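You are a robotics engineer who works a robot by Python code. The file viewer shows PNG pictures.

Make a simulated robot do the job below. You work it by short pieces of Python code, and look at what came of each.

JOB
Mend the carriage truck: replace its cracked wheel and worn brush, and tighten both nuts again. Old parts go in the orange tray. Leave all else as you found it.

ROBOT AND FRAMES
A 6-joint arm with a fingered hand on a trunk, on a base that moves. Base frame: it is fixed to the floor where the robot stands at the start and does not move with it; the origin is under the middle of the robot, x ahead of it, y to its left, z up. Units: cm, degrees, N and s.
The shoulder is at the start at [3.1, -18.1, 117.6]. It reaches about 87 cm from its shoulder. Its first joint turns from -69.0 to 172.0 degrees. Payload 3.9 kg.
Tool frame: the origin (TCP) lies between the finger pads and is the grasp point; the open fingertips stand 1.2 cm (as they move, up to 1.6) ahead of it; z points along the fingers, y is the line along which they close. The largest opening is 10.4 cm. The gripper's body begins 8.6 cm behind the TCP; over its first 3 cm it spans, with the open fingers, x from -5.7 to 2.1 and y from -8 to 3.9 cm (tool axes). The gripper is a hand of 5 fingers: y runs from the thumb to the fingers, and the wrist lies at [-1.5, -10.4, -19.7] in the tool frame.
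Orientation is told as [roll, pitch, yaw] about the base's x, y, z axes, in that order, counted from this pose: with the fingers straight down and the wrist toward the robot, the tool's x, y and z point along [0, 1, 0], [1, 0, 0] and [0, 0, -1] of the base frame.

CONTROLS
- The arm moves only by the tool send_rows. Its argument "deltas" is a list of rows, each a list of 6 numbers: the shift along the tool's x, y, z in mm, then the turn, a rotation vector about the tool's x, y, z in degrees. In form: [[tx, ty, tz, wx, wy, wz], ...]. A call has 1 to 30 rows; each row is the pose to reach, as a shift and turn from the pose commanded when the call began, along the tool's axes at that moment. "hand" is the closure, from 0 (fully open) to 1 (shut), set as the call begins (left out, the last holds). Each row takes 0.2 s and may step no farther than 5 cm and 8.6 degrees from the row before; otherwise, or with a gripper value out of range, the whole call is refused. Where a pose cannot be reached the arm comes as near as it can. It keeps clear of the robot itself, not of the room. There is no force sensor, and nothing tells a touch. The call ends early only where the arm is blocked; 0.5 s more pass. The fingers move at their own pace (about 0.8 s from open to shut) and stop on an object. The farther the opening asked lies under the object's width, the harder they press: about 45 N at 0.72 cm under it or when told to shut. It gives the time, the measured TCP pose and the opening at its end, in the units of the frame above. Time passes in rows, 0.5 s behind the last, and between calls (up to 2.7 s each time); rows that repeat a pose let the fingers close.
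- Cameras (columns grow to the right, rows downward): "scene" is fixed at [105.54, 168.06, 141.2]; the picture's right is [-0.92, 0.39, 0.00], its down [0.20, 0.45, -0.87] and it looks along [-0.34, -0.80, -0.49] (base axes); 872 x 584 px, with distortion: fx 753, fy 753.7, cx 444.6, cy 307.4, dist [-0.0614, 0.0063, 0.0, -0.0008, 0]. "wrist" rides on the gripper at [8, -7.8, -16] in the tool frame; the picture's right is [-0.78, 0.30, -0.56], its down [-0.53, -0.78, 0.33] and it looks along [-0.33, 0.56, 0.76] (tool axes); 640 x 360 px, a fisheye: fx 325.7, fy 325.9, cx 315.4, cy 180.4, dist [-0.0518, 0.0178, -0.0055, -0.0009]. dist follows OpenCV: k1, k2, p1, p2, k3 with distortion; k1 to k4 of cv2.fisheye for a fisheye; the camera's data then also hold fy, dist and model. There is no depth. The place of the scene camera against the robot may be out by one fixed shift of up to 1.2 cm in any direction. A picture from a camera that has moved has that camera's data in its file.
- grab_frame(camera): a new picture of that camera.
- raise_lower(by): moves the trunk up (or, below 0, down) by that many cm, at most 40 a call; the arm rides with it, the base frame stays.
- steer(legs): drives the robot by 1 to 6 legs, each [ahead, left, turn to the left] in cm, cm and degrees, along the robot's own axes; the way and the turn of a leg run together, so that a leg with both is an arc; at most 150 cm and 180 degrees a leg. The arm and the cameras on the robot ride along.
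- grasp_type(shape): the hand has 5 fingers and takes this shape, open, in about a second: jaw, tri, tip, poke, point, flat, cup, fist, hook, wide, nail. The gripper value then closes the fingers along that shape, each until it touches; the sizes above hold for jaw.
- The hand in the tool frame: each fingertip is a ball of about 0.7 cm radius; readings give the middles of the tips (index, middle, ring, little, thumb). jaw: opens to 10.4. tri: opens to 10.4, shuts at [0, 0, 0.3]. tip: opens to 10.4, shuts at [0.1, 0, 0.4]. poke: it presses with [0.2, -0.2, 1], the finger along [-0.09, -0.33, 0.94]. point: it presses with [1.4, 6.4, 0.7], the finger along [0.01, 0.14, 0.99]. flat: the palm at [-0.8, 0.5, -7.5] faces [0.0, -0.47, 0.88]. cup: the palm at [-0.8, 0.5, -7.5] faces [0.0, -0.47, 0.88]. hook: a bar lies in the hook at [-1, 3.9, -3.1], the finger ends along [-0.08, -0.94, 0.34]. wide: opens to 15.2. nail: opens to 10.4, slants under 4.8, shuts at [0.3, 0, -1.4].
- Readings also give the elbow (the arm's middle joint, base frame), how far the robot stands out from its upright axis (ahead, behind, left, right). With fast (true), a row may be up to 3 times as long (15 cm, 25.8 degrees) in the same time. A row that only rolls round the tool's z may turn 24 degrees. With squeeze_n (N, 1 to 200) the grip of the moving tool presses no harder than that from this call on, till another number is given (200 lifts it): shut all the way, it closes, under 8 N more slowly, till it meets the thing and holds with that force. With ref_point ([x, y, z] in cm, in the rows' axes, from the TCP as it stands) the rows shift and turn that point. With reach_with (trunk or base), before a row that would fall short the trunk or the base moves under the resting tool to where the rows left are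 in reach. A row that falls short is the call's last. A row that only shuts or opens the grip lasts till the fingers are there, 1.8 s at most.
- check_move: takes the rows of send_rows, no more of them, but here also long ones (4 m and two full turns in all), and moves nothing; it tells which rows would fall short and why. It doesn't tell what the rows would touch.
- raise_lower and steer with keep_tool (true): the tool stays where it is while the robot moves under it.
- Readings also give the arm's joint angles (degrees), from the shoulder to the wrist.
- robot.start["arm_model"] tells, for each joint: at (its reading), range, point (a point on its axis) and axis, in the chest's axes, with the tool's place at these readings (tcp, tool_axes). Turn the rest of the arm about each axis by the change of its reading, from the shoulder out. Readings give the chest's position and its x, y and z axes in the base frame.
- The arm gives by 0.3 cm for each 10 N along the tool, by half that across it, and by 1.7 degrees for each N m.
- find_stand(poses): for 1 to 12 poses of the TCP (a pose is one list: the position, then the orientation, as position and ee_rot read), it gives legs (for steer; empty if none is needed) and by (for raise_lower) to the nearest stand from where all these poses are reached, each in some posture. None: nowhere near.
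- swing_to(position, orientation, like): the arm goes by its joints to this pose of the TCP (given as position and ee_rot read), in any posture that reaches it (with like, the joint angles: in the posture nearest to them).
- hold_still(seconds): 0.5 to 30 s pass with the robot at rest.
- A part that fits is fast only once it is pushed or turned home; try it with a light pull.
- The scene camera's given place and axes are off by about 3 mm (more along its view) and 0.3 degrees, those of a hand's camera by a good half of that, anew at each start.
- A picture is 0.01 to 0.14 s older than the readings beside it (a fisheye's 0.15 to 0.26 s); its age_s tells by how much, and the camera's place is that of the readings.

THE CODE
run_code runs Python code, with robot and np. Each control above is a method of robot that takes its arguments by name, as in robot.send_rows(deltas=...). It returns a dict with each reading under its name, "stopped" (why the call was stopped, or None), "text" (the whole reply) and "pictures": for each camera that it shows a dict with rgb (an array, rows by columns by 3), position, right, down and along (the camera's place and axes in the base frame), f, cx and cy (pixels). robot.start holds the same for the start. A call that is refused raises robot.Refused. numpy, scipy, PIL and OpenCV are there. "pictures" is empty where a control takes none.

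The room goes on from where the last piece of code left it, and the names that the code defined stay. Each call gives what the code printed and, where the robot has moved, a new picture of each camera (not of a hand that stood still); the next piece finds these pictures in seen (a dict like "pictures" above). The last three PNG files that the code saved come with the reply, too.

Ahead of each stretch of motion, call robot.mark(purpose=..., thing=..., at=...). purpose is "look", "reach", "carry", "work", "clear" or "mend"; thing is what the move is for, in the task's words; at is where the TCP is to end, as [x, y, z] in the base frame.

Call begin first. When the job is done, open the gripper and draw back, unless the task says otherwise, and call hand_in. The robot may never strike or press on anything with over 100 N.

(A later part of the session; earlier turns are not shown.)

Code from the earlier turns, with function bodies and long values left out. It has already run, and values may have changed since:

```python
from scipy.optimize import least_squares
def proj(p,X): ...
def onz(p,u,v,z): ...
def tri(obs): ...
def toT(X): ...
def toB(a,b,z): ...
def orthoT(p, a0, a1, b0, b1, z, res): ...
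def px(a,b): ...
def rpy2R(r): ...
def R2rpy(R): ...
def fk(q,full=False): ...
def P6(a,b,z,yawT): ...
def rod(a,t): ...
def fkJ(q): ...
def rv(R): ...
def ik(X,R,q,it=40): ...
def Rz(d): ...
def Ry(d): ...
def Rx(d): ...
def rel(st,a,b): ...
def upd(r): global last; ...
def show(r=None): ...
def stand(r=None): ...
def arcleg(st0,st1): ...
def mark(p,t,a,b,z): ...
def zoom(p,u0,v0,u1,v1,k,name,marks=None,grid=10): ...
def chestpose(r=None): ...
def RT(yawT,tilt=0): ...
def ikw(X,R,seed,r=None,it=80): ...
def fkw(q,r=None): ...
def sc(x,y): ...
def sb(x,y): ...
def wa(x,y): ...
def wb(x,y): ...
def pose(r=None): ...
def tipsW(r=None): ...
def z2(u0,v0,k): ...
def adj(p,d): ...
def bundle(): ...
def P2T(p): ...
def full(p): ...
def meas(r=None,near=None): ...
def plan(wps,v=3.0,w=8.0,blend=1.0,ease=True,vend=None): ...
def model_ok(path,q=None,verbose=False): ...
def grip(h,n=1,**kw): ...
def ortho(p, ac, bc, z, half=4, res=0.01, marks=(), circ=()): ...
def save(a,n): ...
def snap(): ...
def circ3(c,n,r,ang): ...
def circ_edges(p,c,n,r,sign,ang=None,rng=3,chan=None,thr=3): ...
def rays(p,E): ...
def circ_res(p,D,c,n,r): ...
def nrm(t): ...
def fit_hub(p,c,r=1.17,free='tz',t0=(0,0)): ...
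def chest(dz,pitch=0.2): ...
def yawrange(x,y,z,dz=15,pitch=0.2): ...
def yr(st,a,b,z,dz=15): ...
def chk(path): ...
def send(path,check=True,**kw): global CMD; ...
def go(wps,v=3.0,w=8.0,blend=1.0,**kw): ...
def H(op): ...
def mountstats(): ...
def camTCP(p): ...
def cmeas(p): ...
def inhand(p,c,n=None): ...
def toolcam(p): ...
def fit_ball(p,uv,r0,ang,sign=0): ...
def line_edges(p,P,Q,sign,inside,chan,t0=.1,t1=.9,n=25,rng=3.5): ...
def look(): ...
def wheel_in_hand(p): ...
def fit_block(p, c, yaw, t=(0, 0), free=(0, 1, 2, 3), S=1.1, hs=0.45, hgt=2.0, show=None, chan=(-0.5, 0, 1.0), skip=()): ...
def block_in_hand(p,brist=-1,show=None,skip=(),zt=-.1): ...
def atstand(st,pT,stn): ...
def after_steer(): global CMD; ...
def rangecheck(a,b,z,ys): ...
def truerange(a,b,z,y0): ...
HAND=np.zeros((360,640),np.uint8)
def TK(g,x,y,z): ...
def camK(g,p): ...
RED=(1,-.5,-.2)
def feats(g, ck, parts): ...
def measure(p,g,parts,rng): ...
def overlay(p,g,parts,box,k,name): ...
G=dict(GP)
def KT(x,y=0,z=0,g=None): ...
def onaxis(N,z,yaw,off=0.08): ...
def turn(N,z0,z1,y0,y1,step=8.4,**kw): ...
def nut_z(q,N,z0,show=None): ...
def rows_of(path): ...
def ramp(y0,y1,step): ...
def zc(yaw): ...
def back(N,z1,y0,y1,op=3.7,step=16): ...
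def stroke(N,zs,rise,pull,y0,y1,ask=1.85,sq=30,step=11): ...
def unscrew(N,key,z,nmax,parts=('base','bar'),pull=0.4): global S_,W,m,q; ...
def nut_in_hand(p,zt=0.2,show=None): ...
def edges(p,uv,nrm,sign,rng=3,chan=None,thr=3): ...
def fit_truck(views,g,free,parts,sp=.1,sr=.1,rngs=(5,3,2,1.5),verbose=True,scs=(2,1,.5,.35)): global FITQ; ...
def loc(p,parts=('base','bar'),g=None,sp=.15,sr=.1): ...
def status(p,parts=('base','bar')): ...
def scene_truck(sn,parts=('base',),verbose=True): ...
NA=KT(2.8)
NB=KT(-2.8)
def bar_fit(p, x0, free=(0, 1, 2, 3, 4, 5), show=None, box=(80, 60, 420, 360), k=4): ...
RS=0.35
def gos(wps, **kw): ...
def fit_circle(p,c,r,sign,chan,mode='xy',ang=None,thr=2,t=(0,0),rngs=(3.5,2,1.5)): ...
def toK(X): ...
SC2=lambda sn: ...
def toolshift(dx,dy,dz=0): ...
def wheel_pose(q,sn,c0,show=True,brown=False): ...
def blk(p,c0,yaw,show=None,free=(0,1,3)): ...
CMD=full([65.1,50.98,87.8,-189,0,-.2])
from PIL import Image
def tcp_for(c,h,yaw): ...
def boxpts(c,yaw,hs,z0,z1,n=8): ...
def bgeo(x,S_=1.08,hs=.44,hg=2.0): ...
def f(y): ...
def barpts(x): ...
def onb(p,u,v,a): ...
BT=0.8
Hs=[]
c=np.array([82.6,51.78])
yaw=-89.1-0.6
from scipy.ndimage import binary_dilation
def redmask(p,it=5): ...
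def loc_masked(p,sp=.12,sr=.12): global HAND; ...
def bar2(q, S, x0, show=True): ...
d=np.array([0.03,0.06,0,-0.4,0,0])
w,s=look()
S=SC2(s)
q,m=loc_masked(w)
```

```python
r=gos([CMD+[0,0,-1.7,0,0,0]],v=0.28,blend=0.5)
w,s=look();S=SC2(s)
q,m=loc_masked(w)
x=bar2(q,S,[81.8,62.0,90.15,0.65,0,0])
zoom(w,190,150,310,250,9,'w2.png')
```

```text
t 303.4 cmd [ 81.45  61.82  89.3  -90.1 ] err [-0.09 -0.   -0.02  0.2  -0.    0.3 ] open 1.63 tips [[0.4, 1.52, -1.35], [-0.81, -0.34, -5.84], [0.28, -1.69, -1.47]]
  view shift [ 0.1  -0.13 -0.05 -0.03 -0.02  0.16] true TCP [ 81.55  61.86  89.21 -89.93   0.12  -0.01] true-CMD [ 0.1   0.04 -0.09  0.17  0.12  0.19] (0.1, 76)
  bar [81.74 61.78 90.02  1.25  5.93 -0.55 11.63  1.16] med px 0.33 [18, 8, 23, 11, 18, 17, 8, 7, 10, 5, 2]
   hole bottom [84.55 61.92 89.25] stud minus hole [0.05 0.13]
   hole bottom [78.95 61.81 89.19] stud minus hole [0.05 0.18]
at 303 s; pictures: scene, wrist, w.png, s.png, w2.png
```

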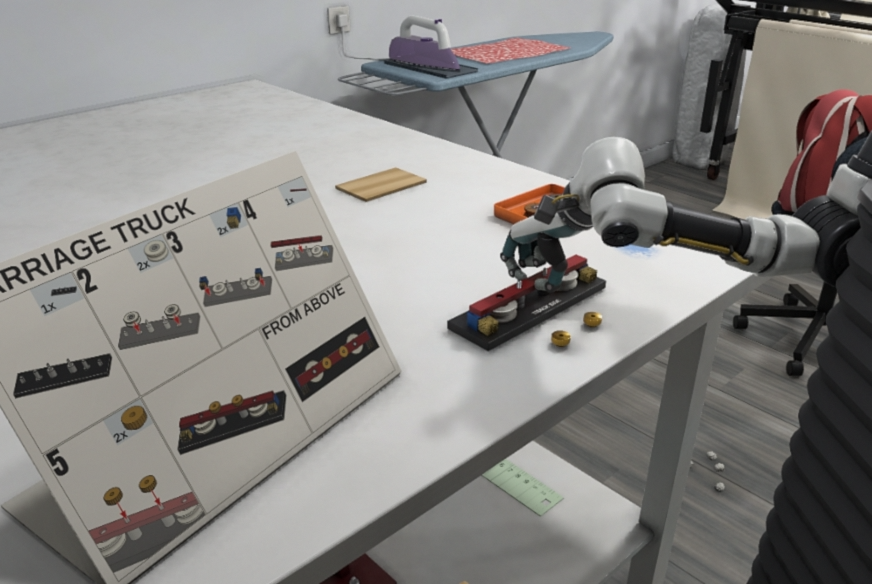

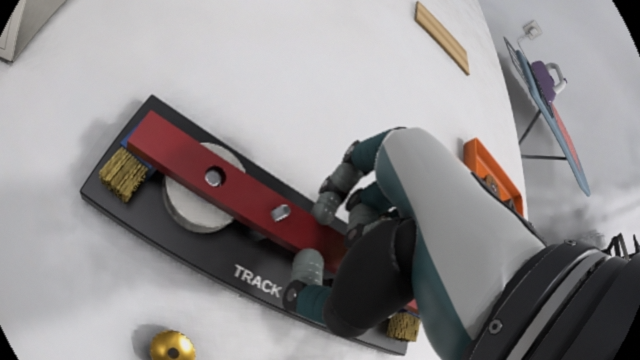

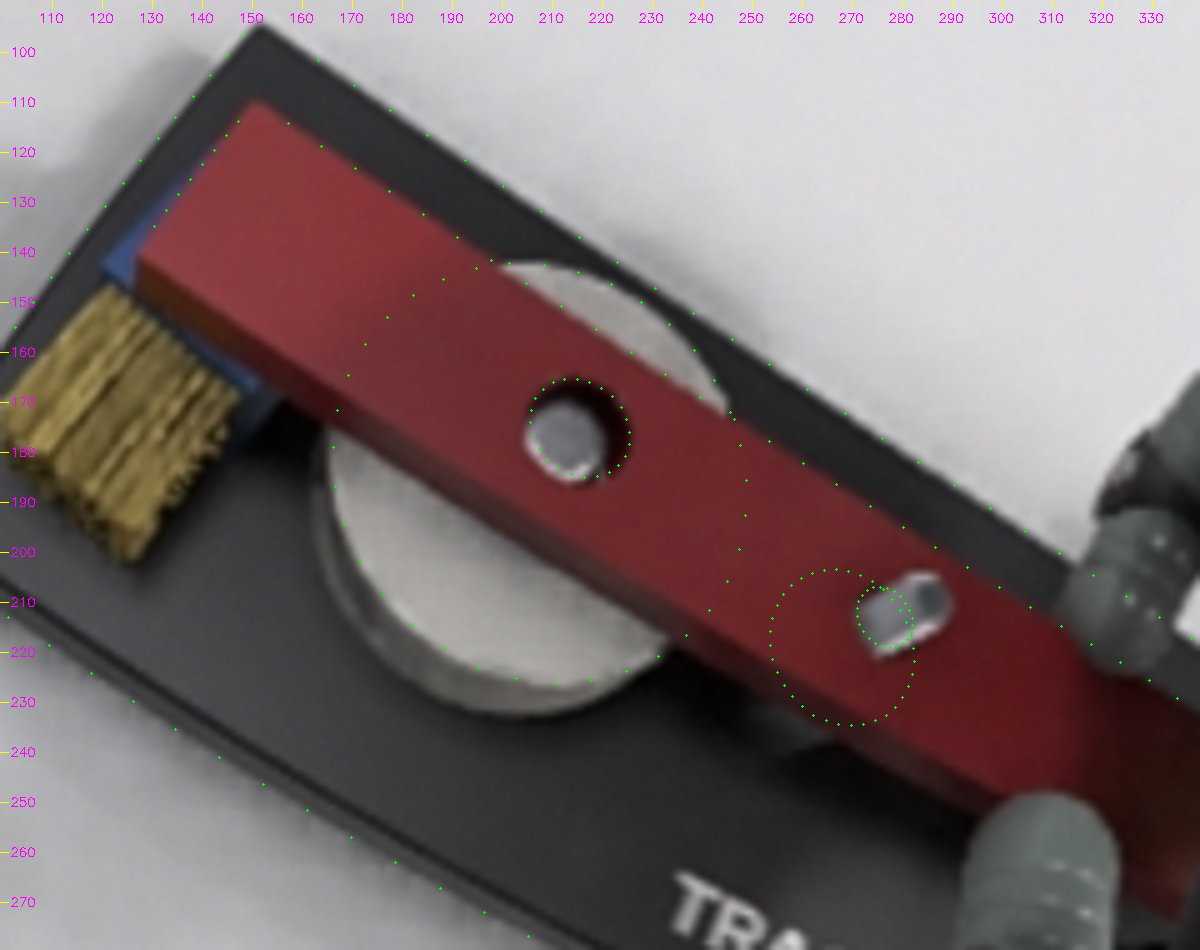

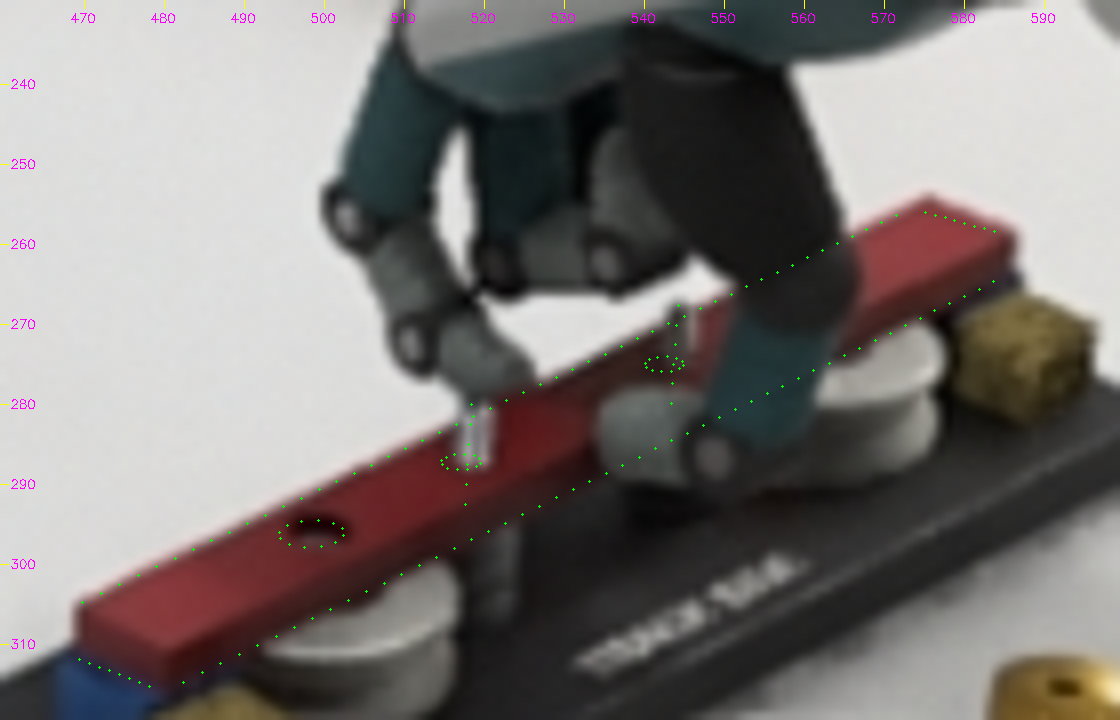

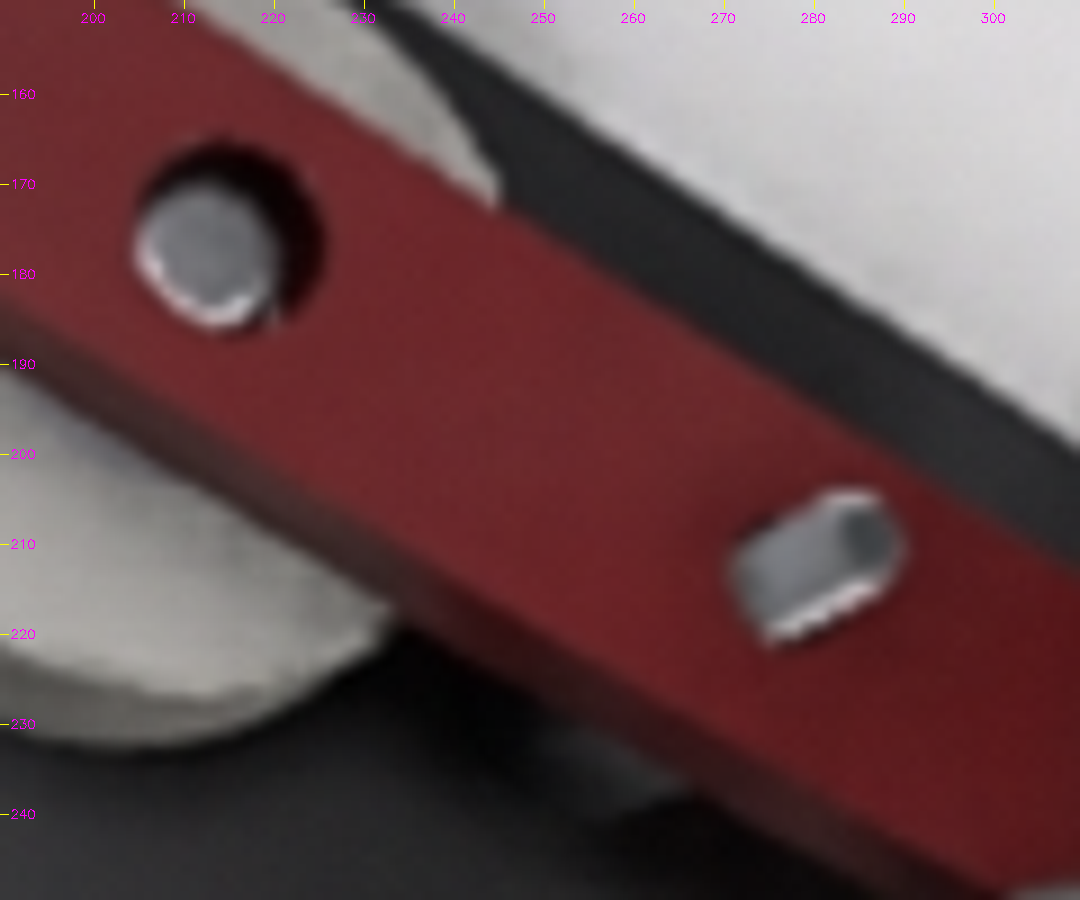

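```python
nA=toT(onz(S,560.6,334.8,87.21));nB=toT(onz(S,592.5,315.3,87.21));print(nA,nB)
mark('clear','top bar',81.5,61.9,94)
p1=plan([CMD+[0,0,4.6,0,0,0]],v=1.6,blend=0.6)
r=send(np.vstack([[CMD]*2,p1]),hand=H(3.4))
r=upd(robot.grasp_type(shape='tri'))
mark('reach','nut',nA[0],nA[1],87.4)
wp=[[82.3,63.5,94.3,-25,0,-0.2],[85.3,70.3,93.5,40,0,-0.2],[nA[0]-0.1,nA[1]-0.05,90.2,50,0,-0.2]]
r=gos(wp,v=[2,2,1.2],w=8,hand=H(3.9))
w,s=look();S=SC2(s)
Image.fromarray(w['rgb']).resize((1280,720),Image.BICUBIC).save('w.png')
zoom(s,440,230,620,370,6,'s.png')
```

```text
[86.17 71.41 87.21] [78.88 71.12 87.21]
t 305.8 cmd [ 81.45  61.82  93.9  -90.1 ] err [ 0.18  0.2  -0.25  0.2   0.2   0.3 ] open 3.37 tips [[0.25, 2.35, -1.33], [-0.75, -0.43, -4.74], [0.19, -2.49, -1.46]]
t 311.4 cmd [86.07 71.36 90.2  50.  ] err [ 0.08  0.09 -0.28 -0.1   0.13  0.35] open 3.75 tips [[0.79, 2.6, 0.4], [-0.88, 2.61, 0.35], [-0.02, -2.74, 0.25]]
at 311 s; pictures: scene, wrist, w.png, s.png
```

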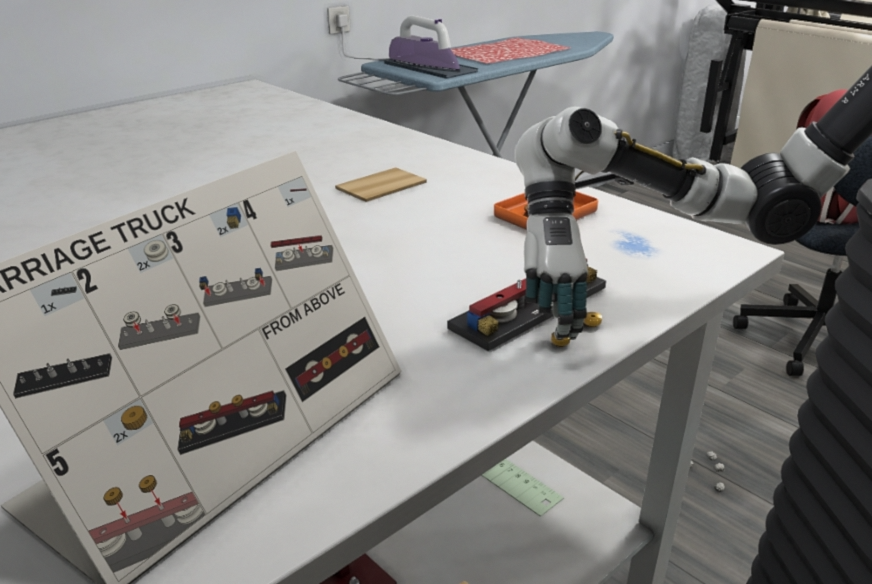

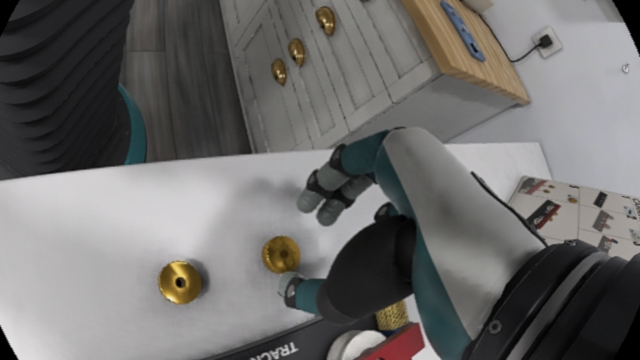

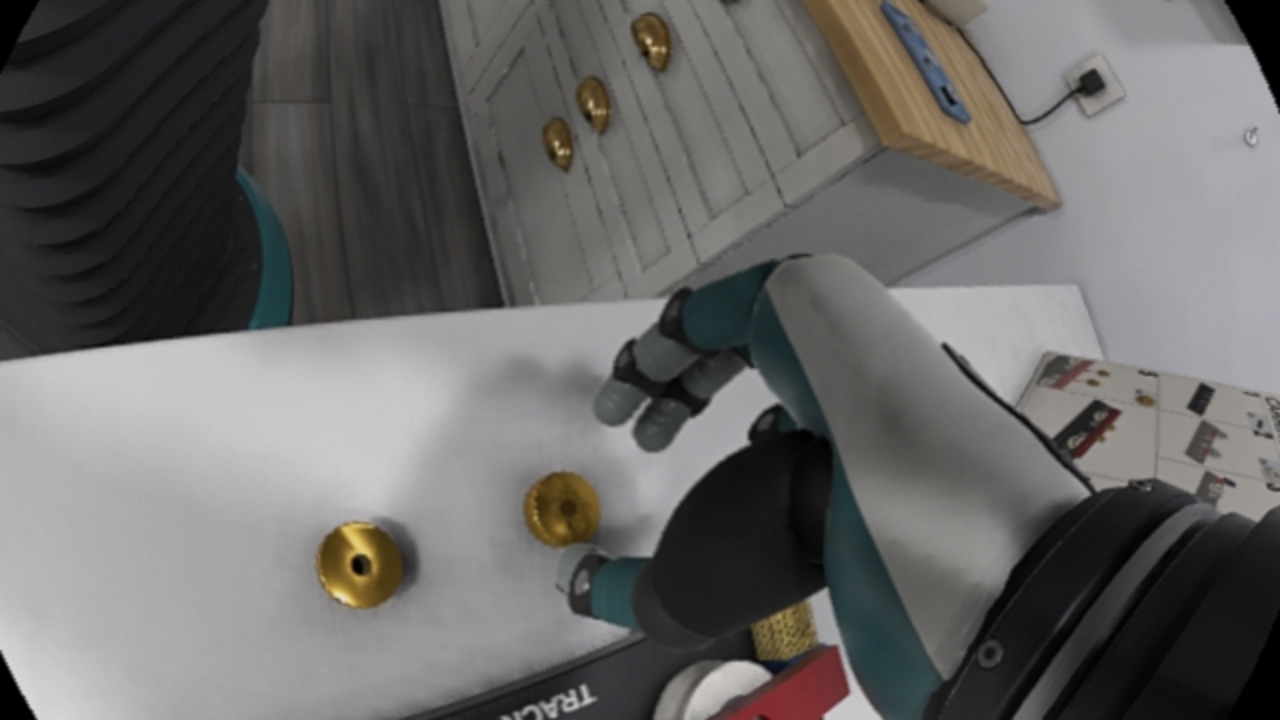

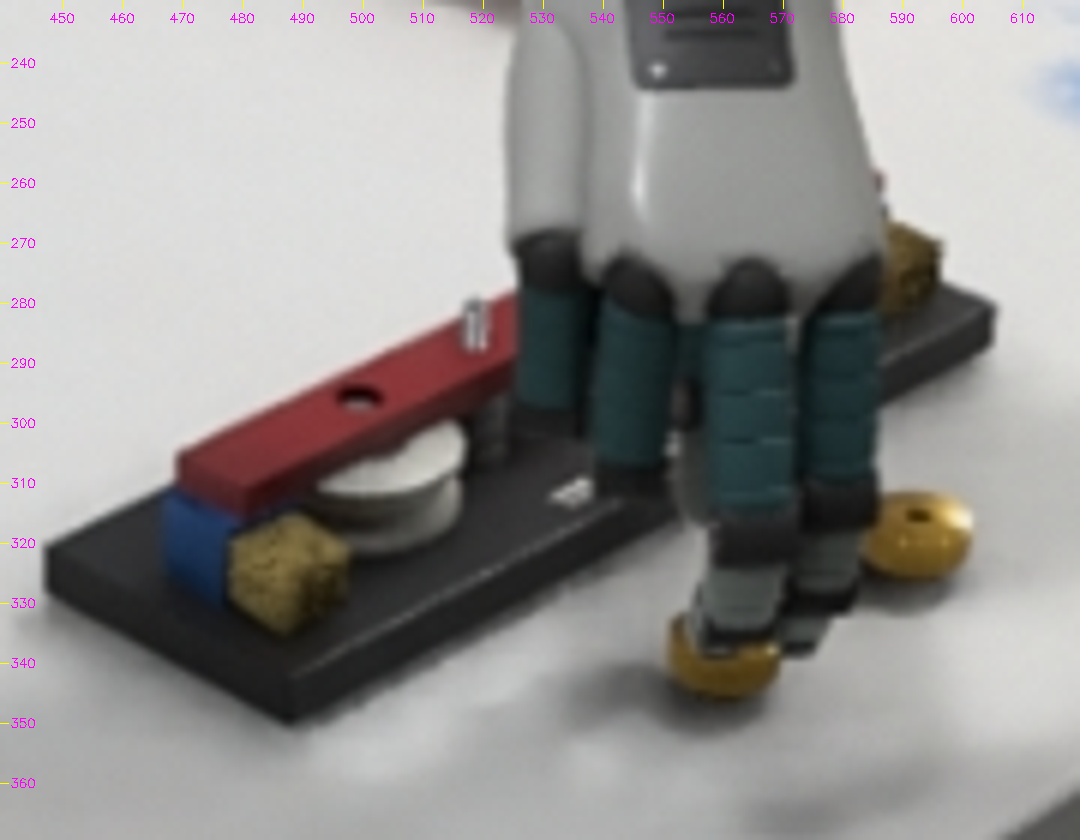

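```python
print(cmeas(w))
def nut_xy(p,c0,z,show=None):
    c,r,e,n=fit_circle(p,toB(c0[0],c0[1],z),.317,+1,(.6,.6,-.8),thr=1.0,rngs=(3,2,1.5))
    c2,r2,e2,n2=fit_circle(p,toB(*toT(c)[:2],z-0.68),1.33,-1,(.6,.4,-1),thr=2,rngs=(4,2.5,1.5))
    print('  hole',toT(c),'r %.2f'%r,n,'in hand',inhand(p,c),'| rim',toT(c2),'r %.2f'%r2,n2,inhand(p,c2))
    if show:
        u,v=proj(p,c)[0].astype(int);zoom(p,u-40,v-40,u+40,v+40,11,show,marks=np.vstack([proj(p,circ3(cc,[0,0,1],rr,np.radians(np.arange(0,360,10)))) for cc,rr in ((c,r),(c2,r2))]))
    return toT(c),toT(c2)
print(toT(onz(w,283.7,254.2,87.21)),toT(onz(w,180.5,282.5,87.21)))
h,rim=nut_xy(w,toT(onz(w,283.7,254.2,87.21)),87.21,'n.png')
hB,rimB=nut_xy(w,toT(onz(w,180.5,282.5,87.21)),87.21,'n2.png')
```

```text
[86.31 71.24 89.75 49.81  0.12  0.13]
[85.73 71.   87.21] [78.65 70.72 87.21]
  hole [85.73 71.03 87.21] r 0.31 57 in hand [ 0.3  -0.53  2.54] | rim [85.97 71.03 86.53] r 1.38 48 [ 0.12 -0.38  3.22]
  hole [78.65 70.75 87.21] r 0.29 60 in hand [ 5.53 -5.31  2.56] | rim [78.72 70.76 86.53] r 1.29 60 [ 5.48 -5.27  3.24]
at 311 s; pictures: n.png, n2.png
```

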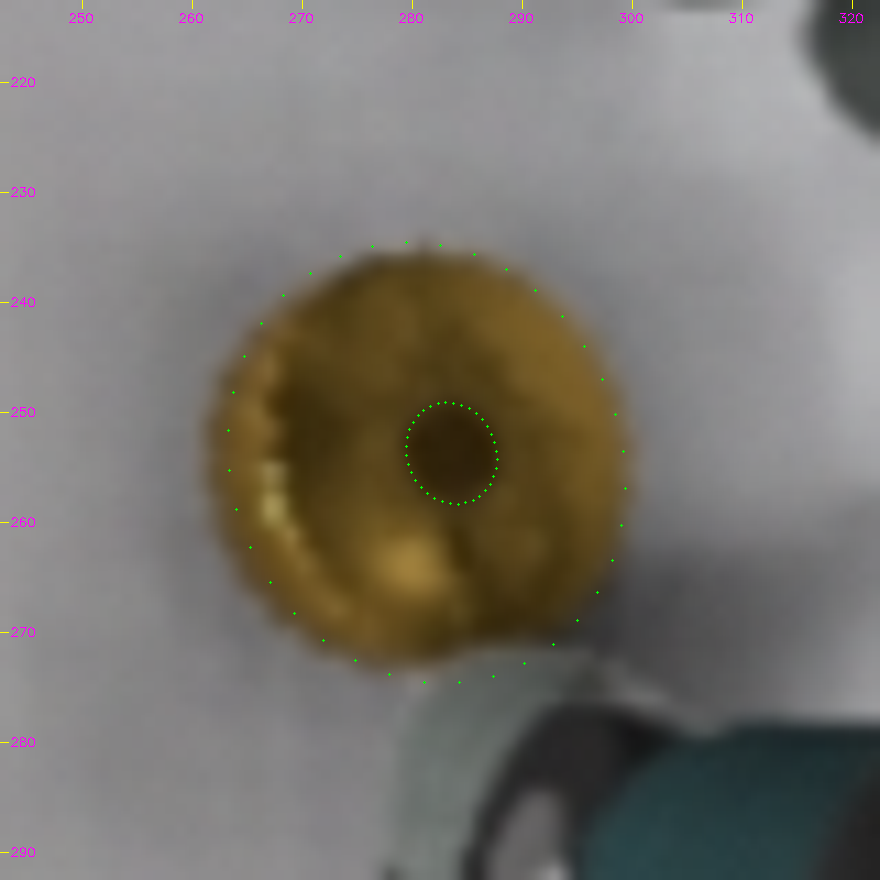

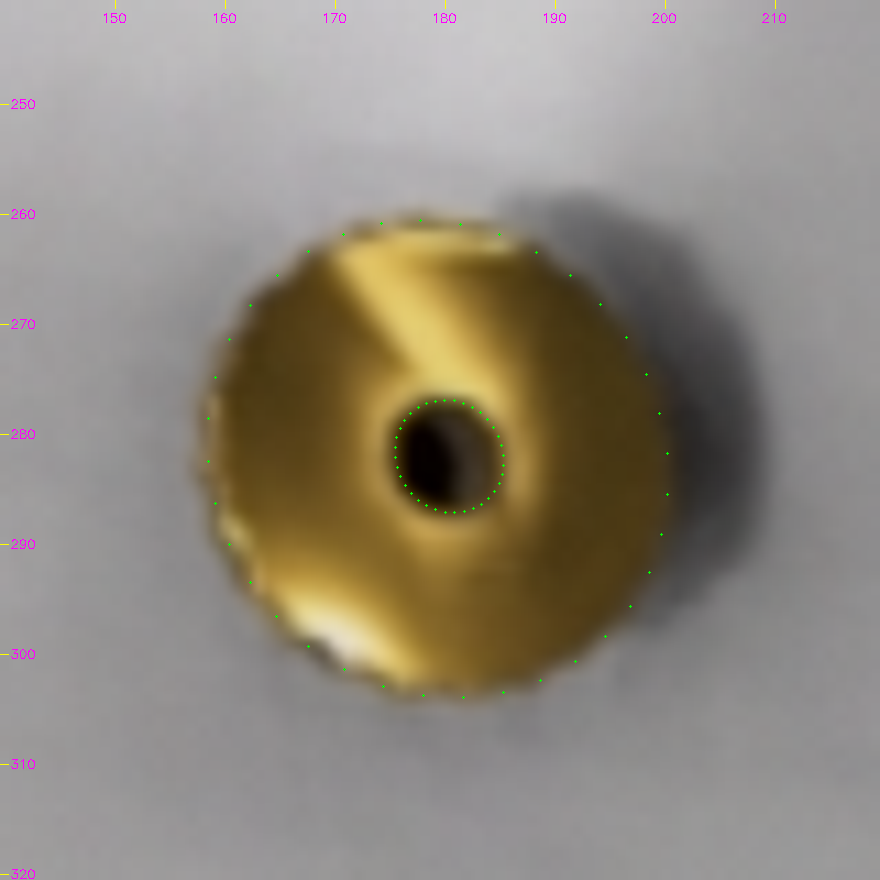

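```python
for uvw,uvs in (((283.7,253.8),(560.6,334.8)),((180.2,282),(592.5,315.3))):
    X,e=tri([(w,*uvw),(S,*uvs)]);print(toT(X),e,inhand(w,X))
T=CMD+toolshift(0.2,-0.5);T[2]=87.55
mark('reach','nut',T[0],T[1],87.3)
T1=T.copy();T1[2]=88.8
r=gos([T1,T],v=[0.7,0.4],blend=0.5)
w,s=look();S=SC2(s)
print(cmeas(w))
c=nut_in_hand(w,0.2,'w.png')
zoom(s,530,300,610,360,12,'s.png')
```

```text
[85.85 71.09 86.96] [array([-0.7, -0.7]), array([-0.4, -0.2])] [ 0.25 -0.42  2.8 ]
[78.63 70.84 87.01] [array([-1.1, -1.2]), array([-0.6, -0.2])] [ 5.6  -5.26  2.76]
t 313.1 cmd [85.59 71.1  87.55 50.  ] err [ 0.1   0.01 -0.26 -0.2   0.13  0.35] open 3.75 tips [[0.79, 2.6, 0.4], [-0.88, 2.61, 0.35], [-0.02, -2.74, 0.25]]
[85.88 71.04 87.26 49.72  0.21  0.09]
  nut hole in hand [-0.    0.02  0.2 ] px [309.35 242.33] r 0.32 24
at 313 s; pictures: scene, wrist, w.png, s.png
```

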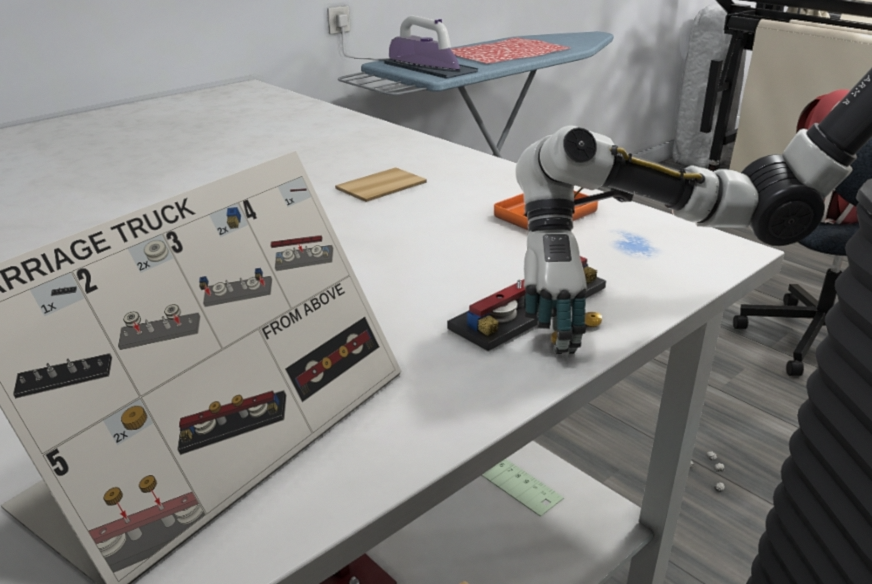

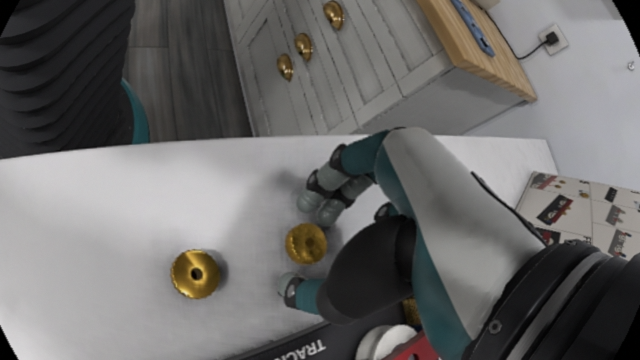

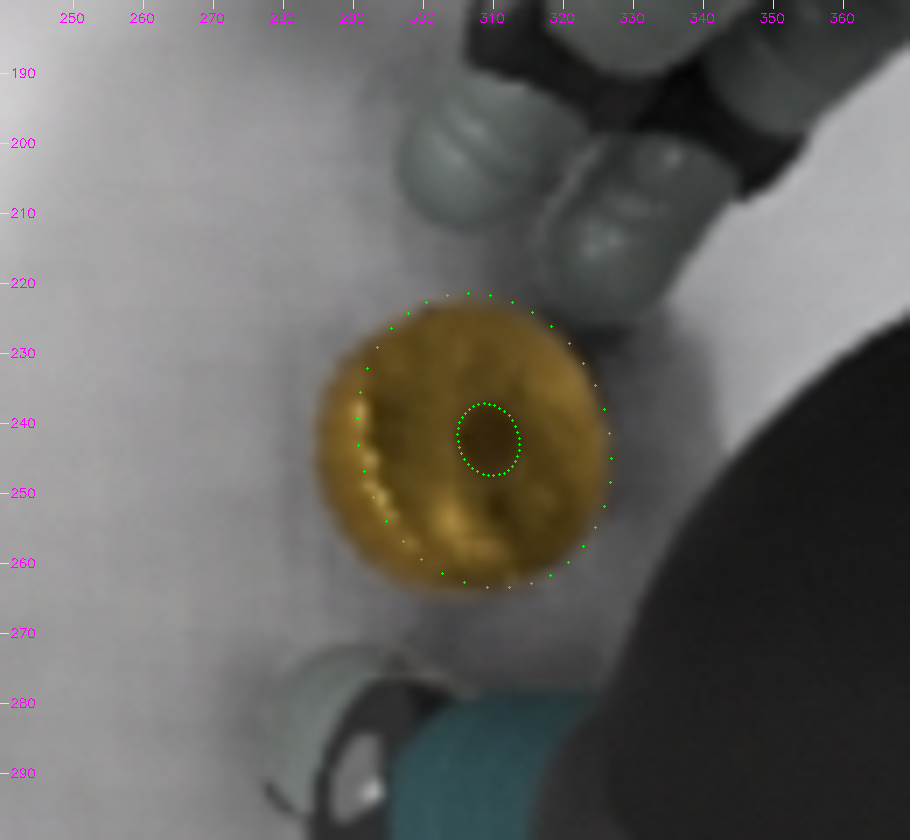

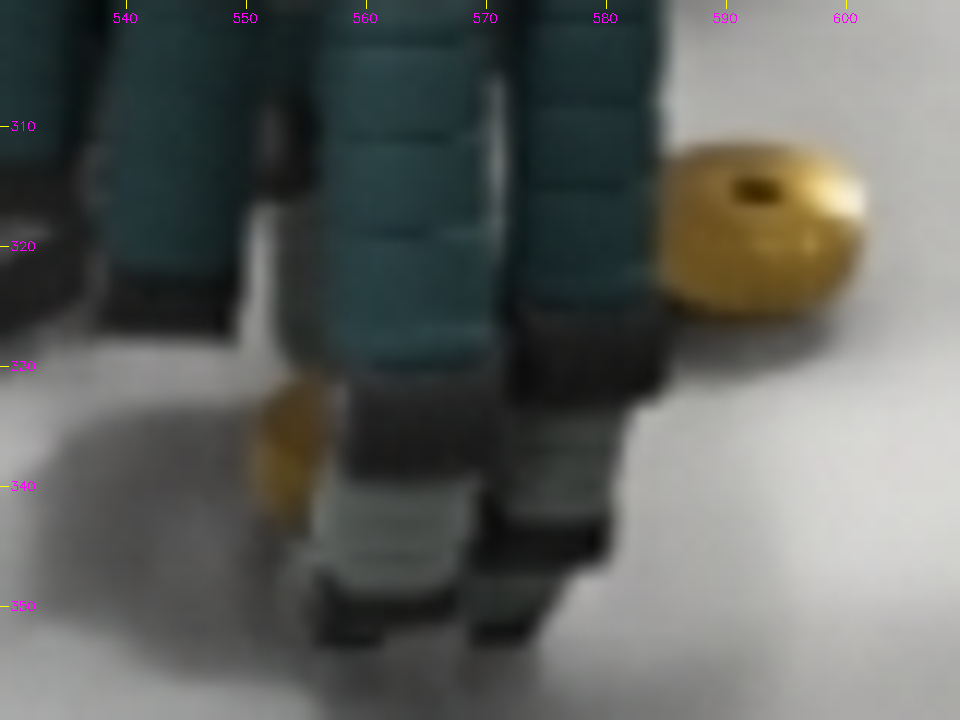

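```python
r=send([CMD+[0,0,-0.05,0,0,0]]*4,hand=H(1.95),squeeze_n=20)
w,s=look();S=SC2(s)
print(cmeas(w))
c=nut_in_hand(w,0.2,'w.png')
```

```text
t 315.1 cmd [85.59 71.1  87.5  50.  ] err [ 0.12  0.02 -0.2  -0.2   0.13  0.35] open 2.16 tips [[0.86, 1.54, 0.41], [-0.74, 1.85, 0.29], [0.0, -1.97, 0.25]]
[85.89 71.04 87.27 49.73  0.17  0.06]
  nut hole in hand [-0.08  0.03  0.2 ] px [310.45 242.72] r 0.32 24
at 315 s; pictures: scene, wrist, w.png
```

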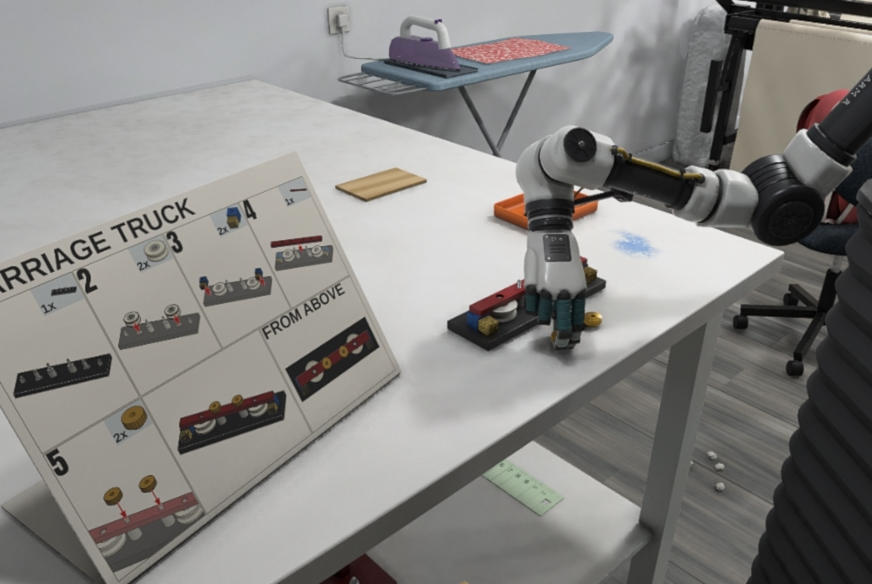

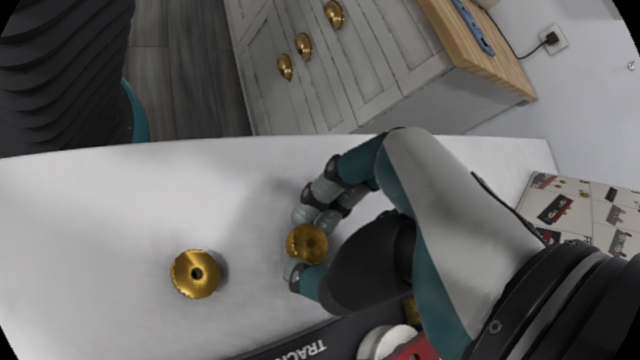

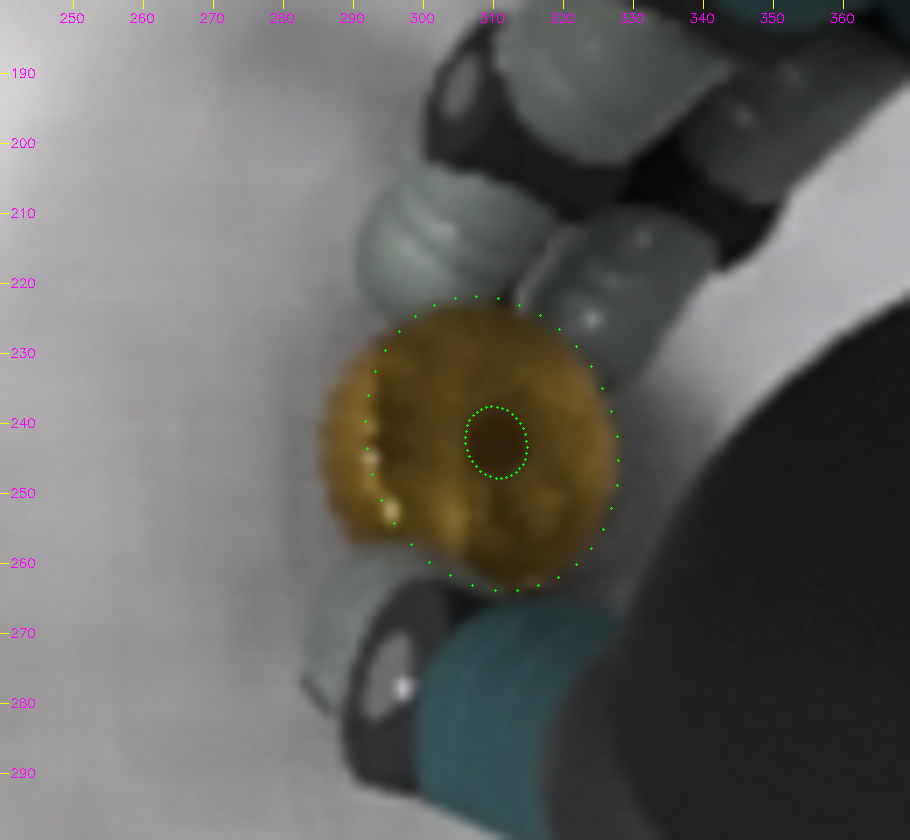

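```python
mark('carry','nut',NA[0],NA[1],92.2)
T=onaxis(NA,93.75,55,off=0.03);T[4:]=[0,-0.2];print(T)
r=gos([[85.55,70.8,93.0,50,0,-0.2],[85.3,68.5,94.8,52,0,-0.2],[T[0],T[1],94.8,55,0,-0.2],T],v=[1.6,1.8,1.8,0.6],blend=1.0)
w,s=look();S=SC2(s)
q,m=status(w)
c=nut_in_hand(w,0.2)
X,R=camTCP(q);N=toT(X+R@c);print('nut top',N,'stud - nut',np.array(NA[:2])-N[:2])
zoom(w,230,180,370,310,7,'w.png',marks=np.vstack([proj(q,circ3(toB(NA[0],NA[1],z),[0,0,1],.3,np.radians(np.arange(0,360,20)))) for z in (90.2,91.3)]))
zoom(s,480,235,570,315,11,'s.png')
overlay(q,G,('base','bar'),(40,120,480,360),3,'o.png');
```

```text
[84.44 61.97 93.87 55.    0.   -0.2 ]
t 318.4 cmd [84.44 61.97 93.87 55.  ] err [ 0.17 -0.07 -0.34  0.   -0.14  0.18] open 2.06 tips [[0.86, 1.54, 0.41], [-0.85, 1.72, 0.4], [0.0, -1.79, 0.26]]
  view shift [ 0.01  0.17  0.05 -0.11  0.    0.03] true TCP [84.79 61.96 93.62 54.89 -0.27  0.05] true-CMD [ 0.35 -0.01 -0.25 -0.11 -0.27  0.25] (0.35, 127)
  nut hole in hand [-0.06 -0.07  0.2 ] px [309.67 244.13] r 0.30 24
nut top [84.8  61.86 93.42] stud - nut [-0.21  0.19]
at 318 s; pictures: scene, wrist, w.png, s.png, o.png
```

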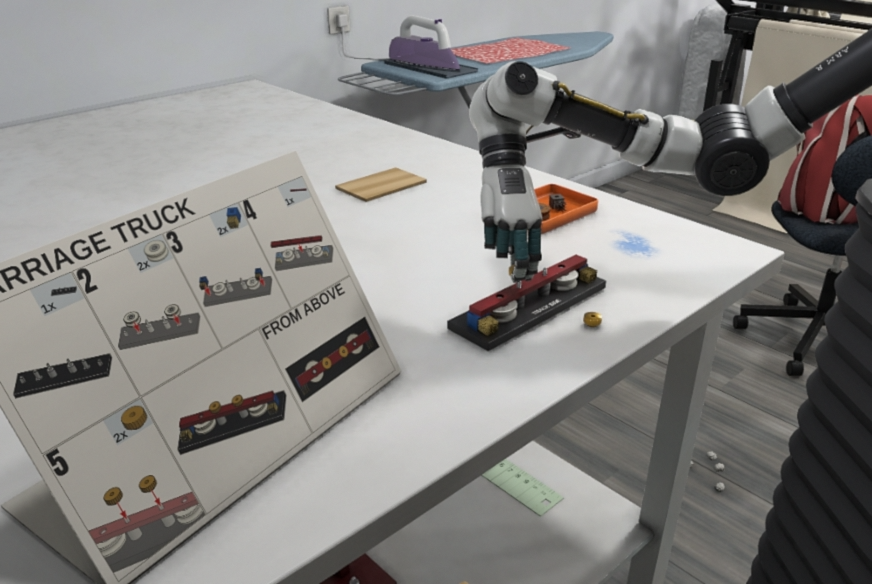

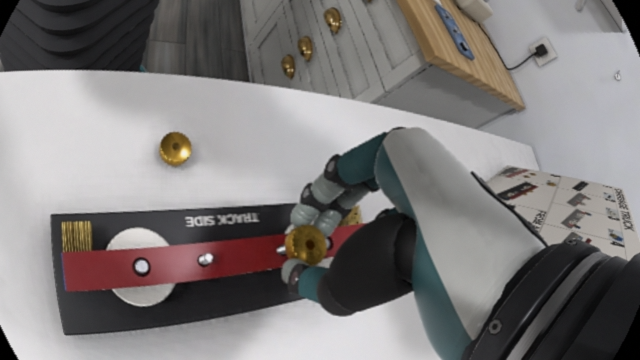

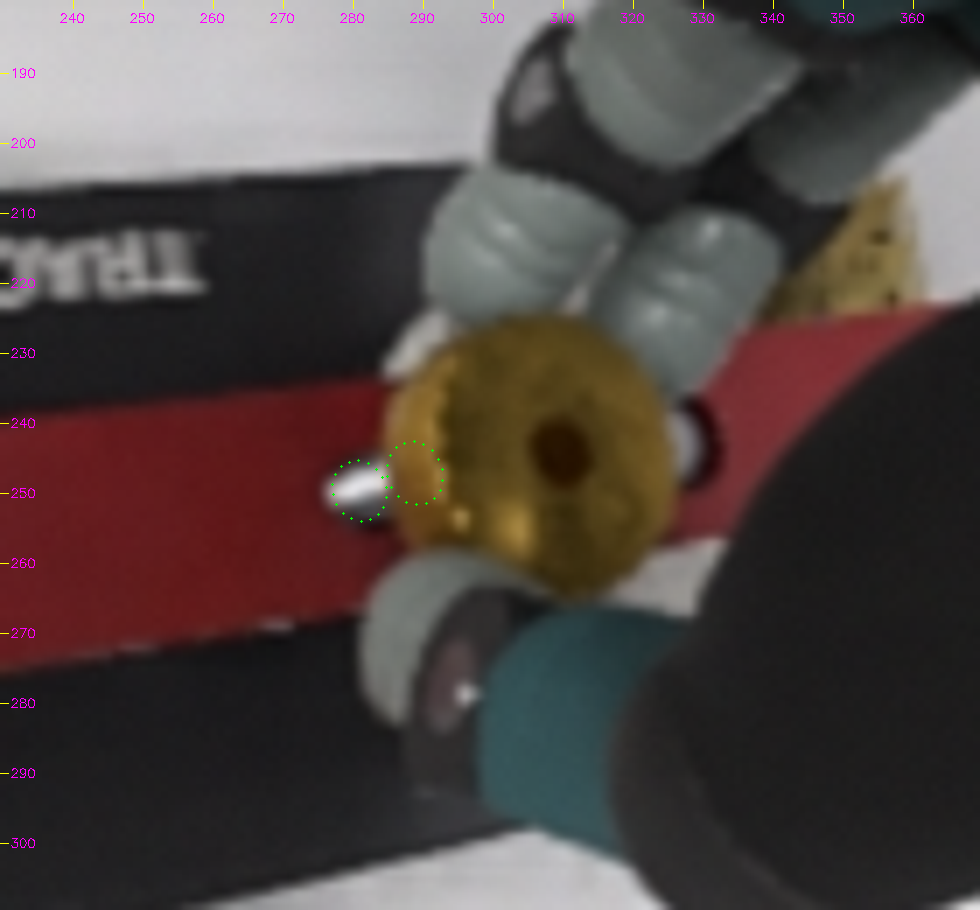

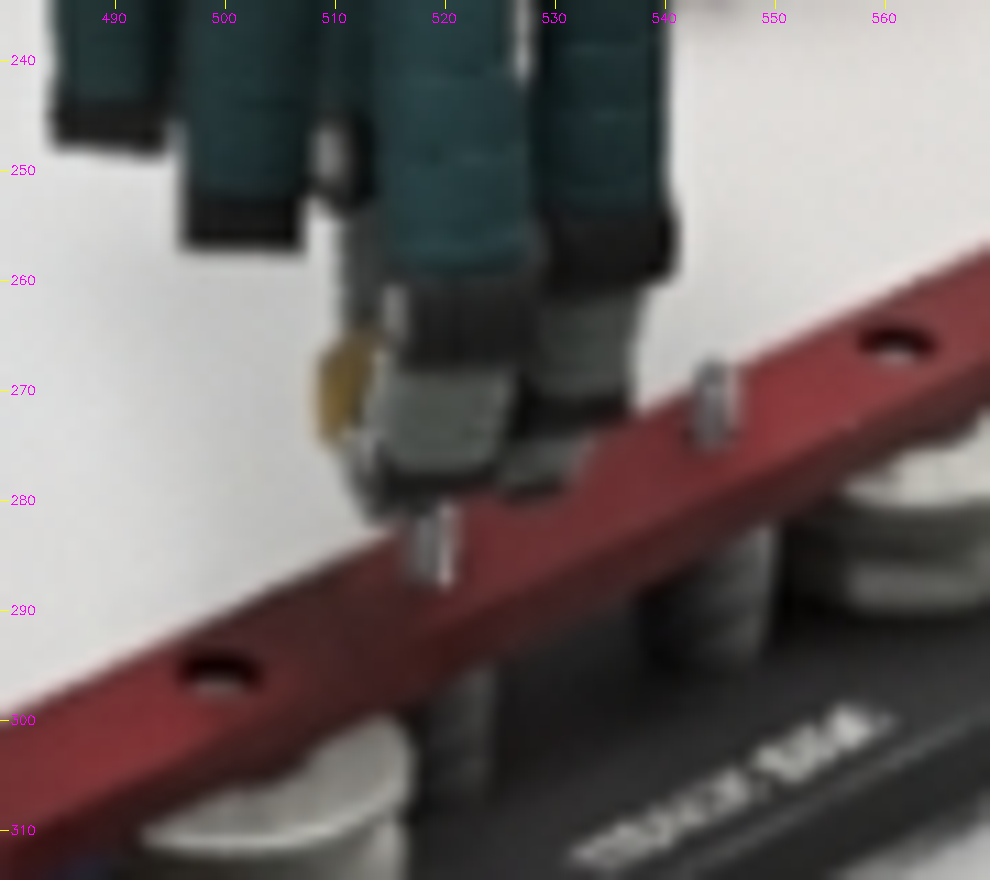

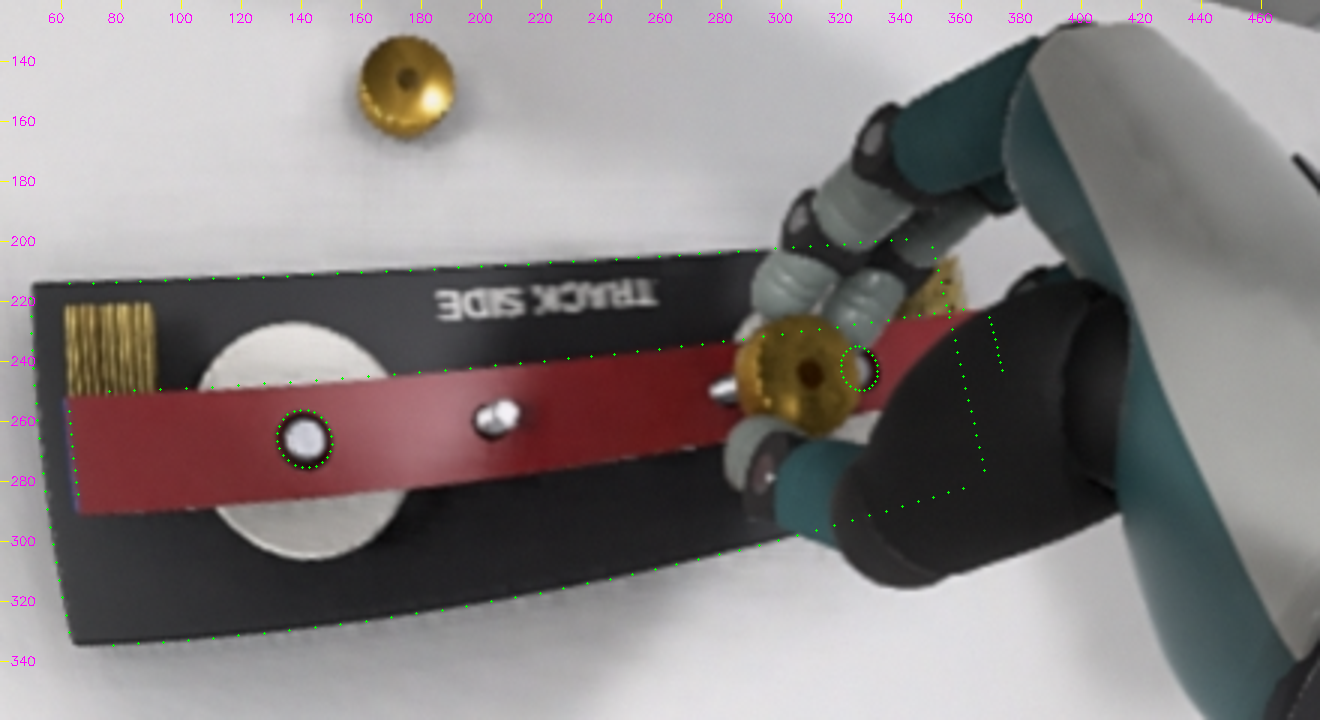

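```python
w,s=look();S=SC2(s)
q,m=status(w,('base',))
c=nut_in_hand(w,0.2)
X,R=camTCP(q);N=toT(X+R@c);print('nut top',N,'stud - nut',np.array(NA[:2])-N[:2])
def ring(c,z,r,st=15): return circ3(toB(c[0],c[1],z),[0,0,1],r,np.radians(np.arange(0,360,st)))
mk=np.vstack([ring(Nn,z,.3,20) for Nn in (NA,NB) for z in (90.2,91.3)]+[ring(N,N[2]-dz,r,10) for dz,r in ((0,.317),(0.15,1.3),(1.2,1.3))])
zoom(w,185,210,335,285,8,'w.png',marks=proj(q,mk))
zoom(s,500,255,555,295,20,'s.png',marks=proj(S,mk))
```

```text
view shift [-0.05  0.1  -0.06  0.02 -0.    0.06] true TCP [84.75 61.93 93.53 54.92 -0.14 -0.  ] true-CMD [ 0.31 -0.03 -0.34 -0.08 -0.14  0.2 ] (0.1, 72)
  nut hole in hand [-0.07 -0.08  0.2 ] px [309.68 244.28] r 0.30 24
nut top [84.76 61.83 93.33] stud - nut [-0.16  0.23]
at 318 s; pictures: w.png, s.png
```

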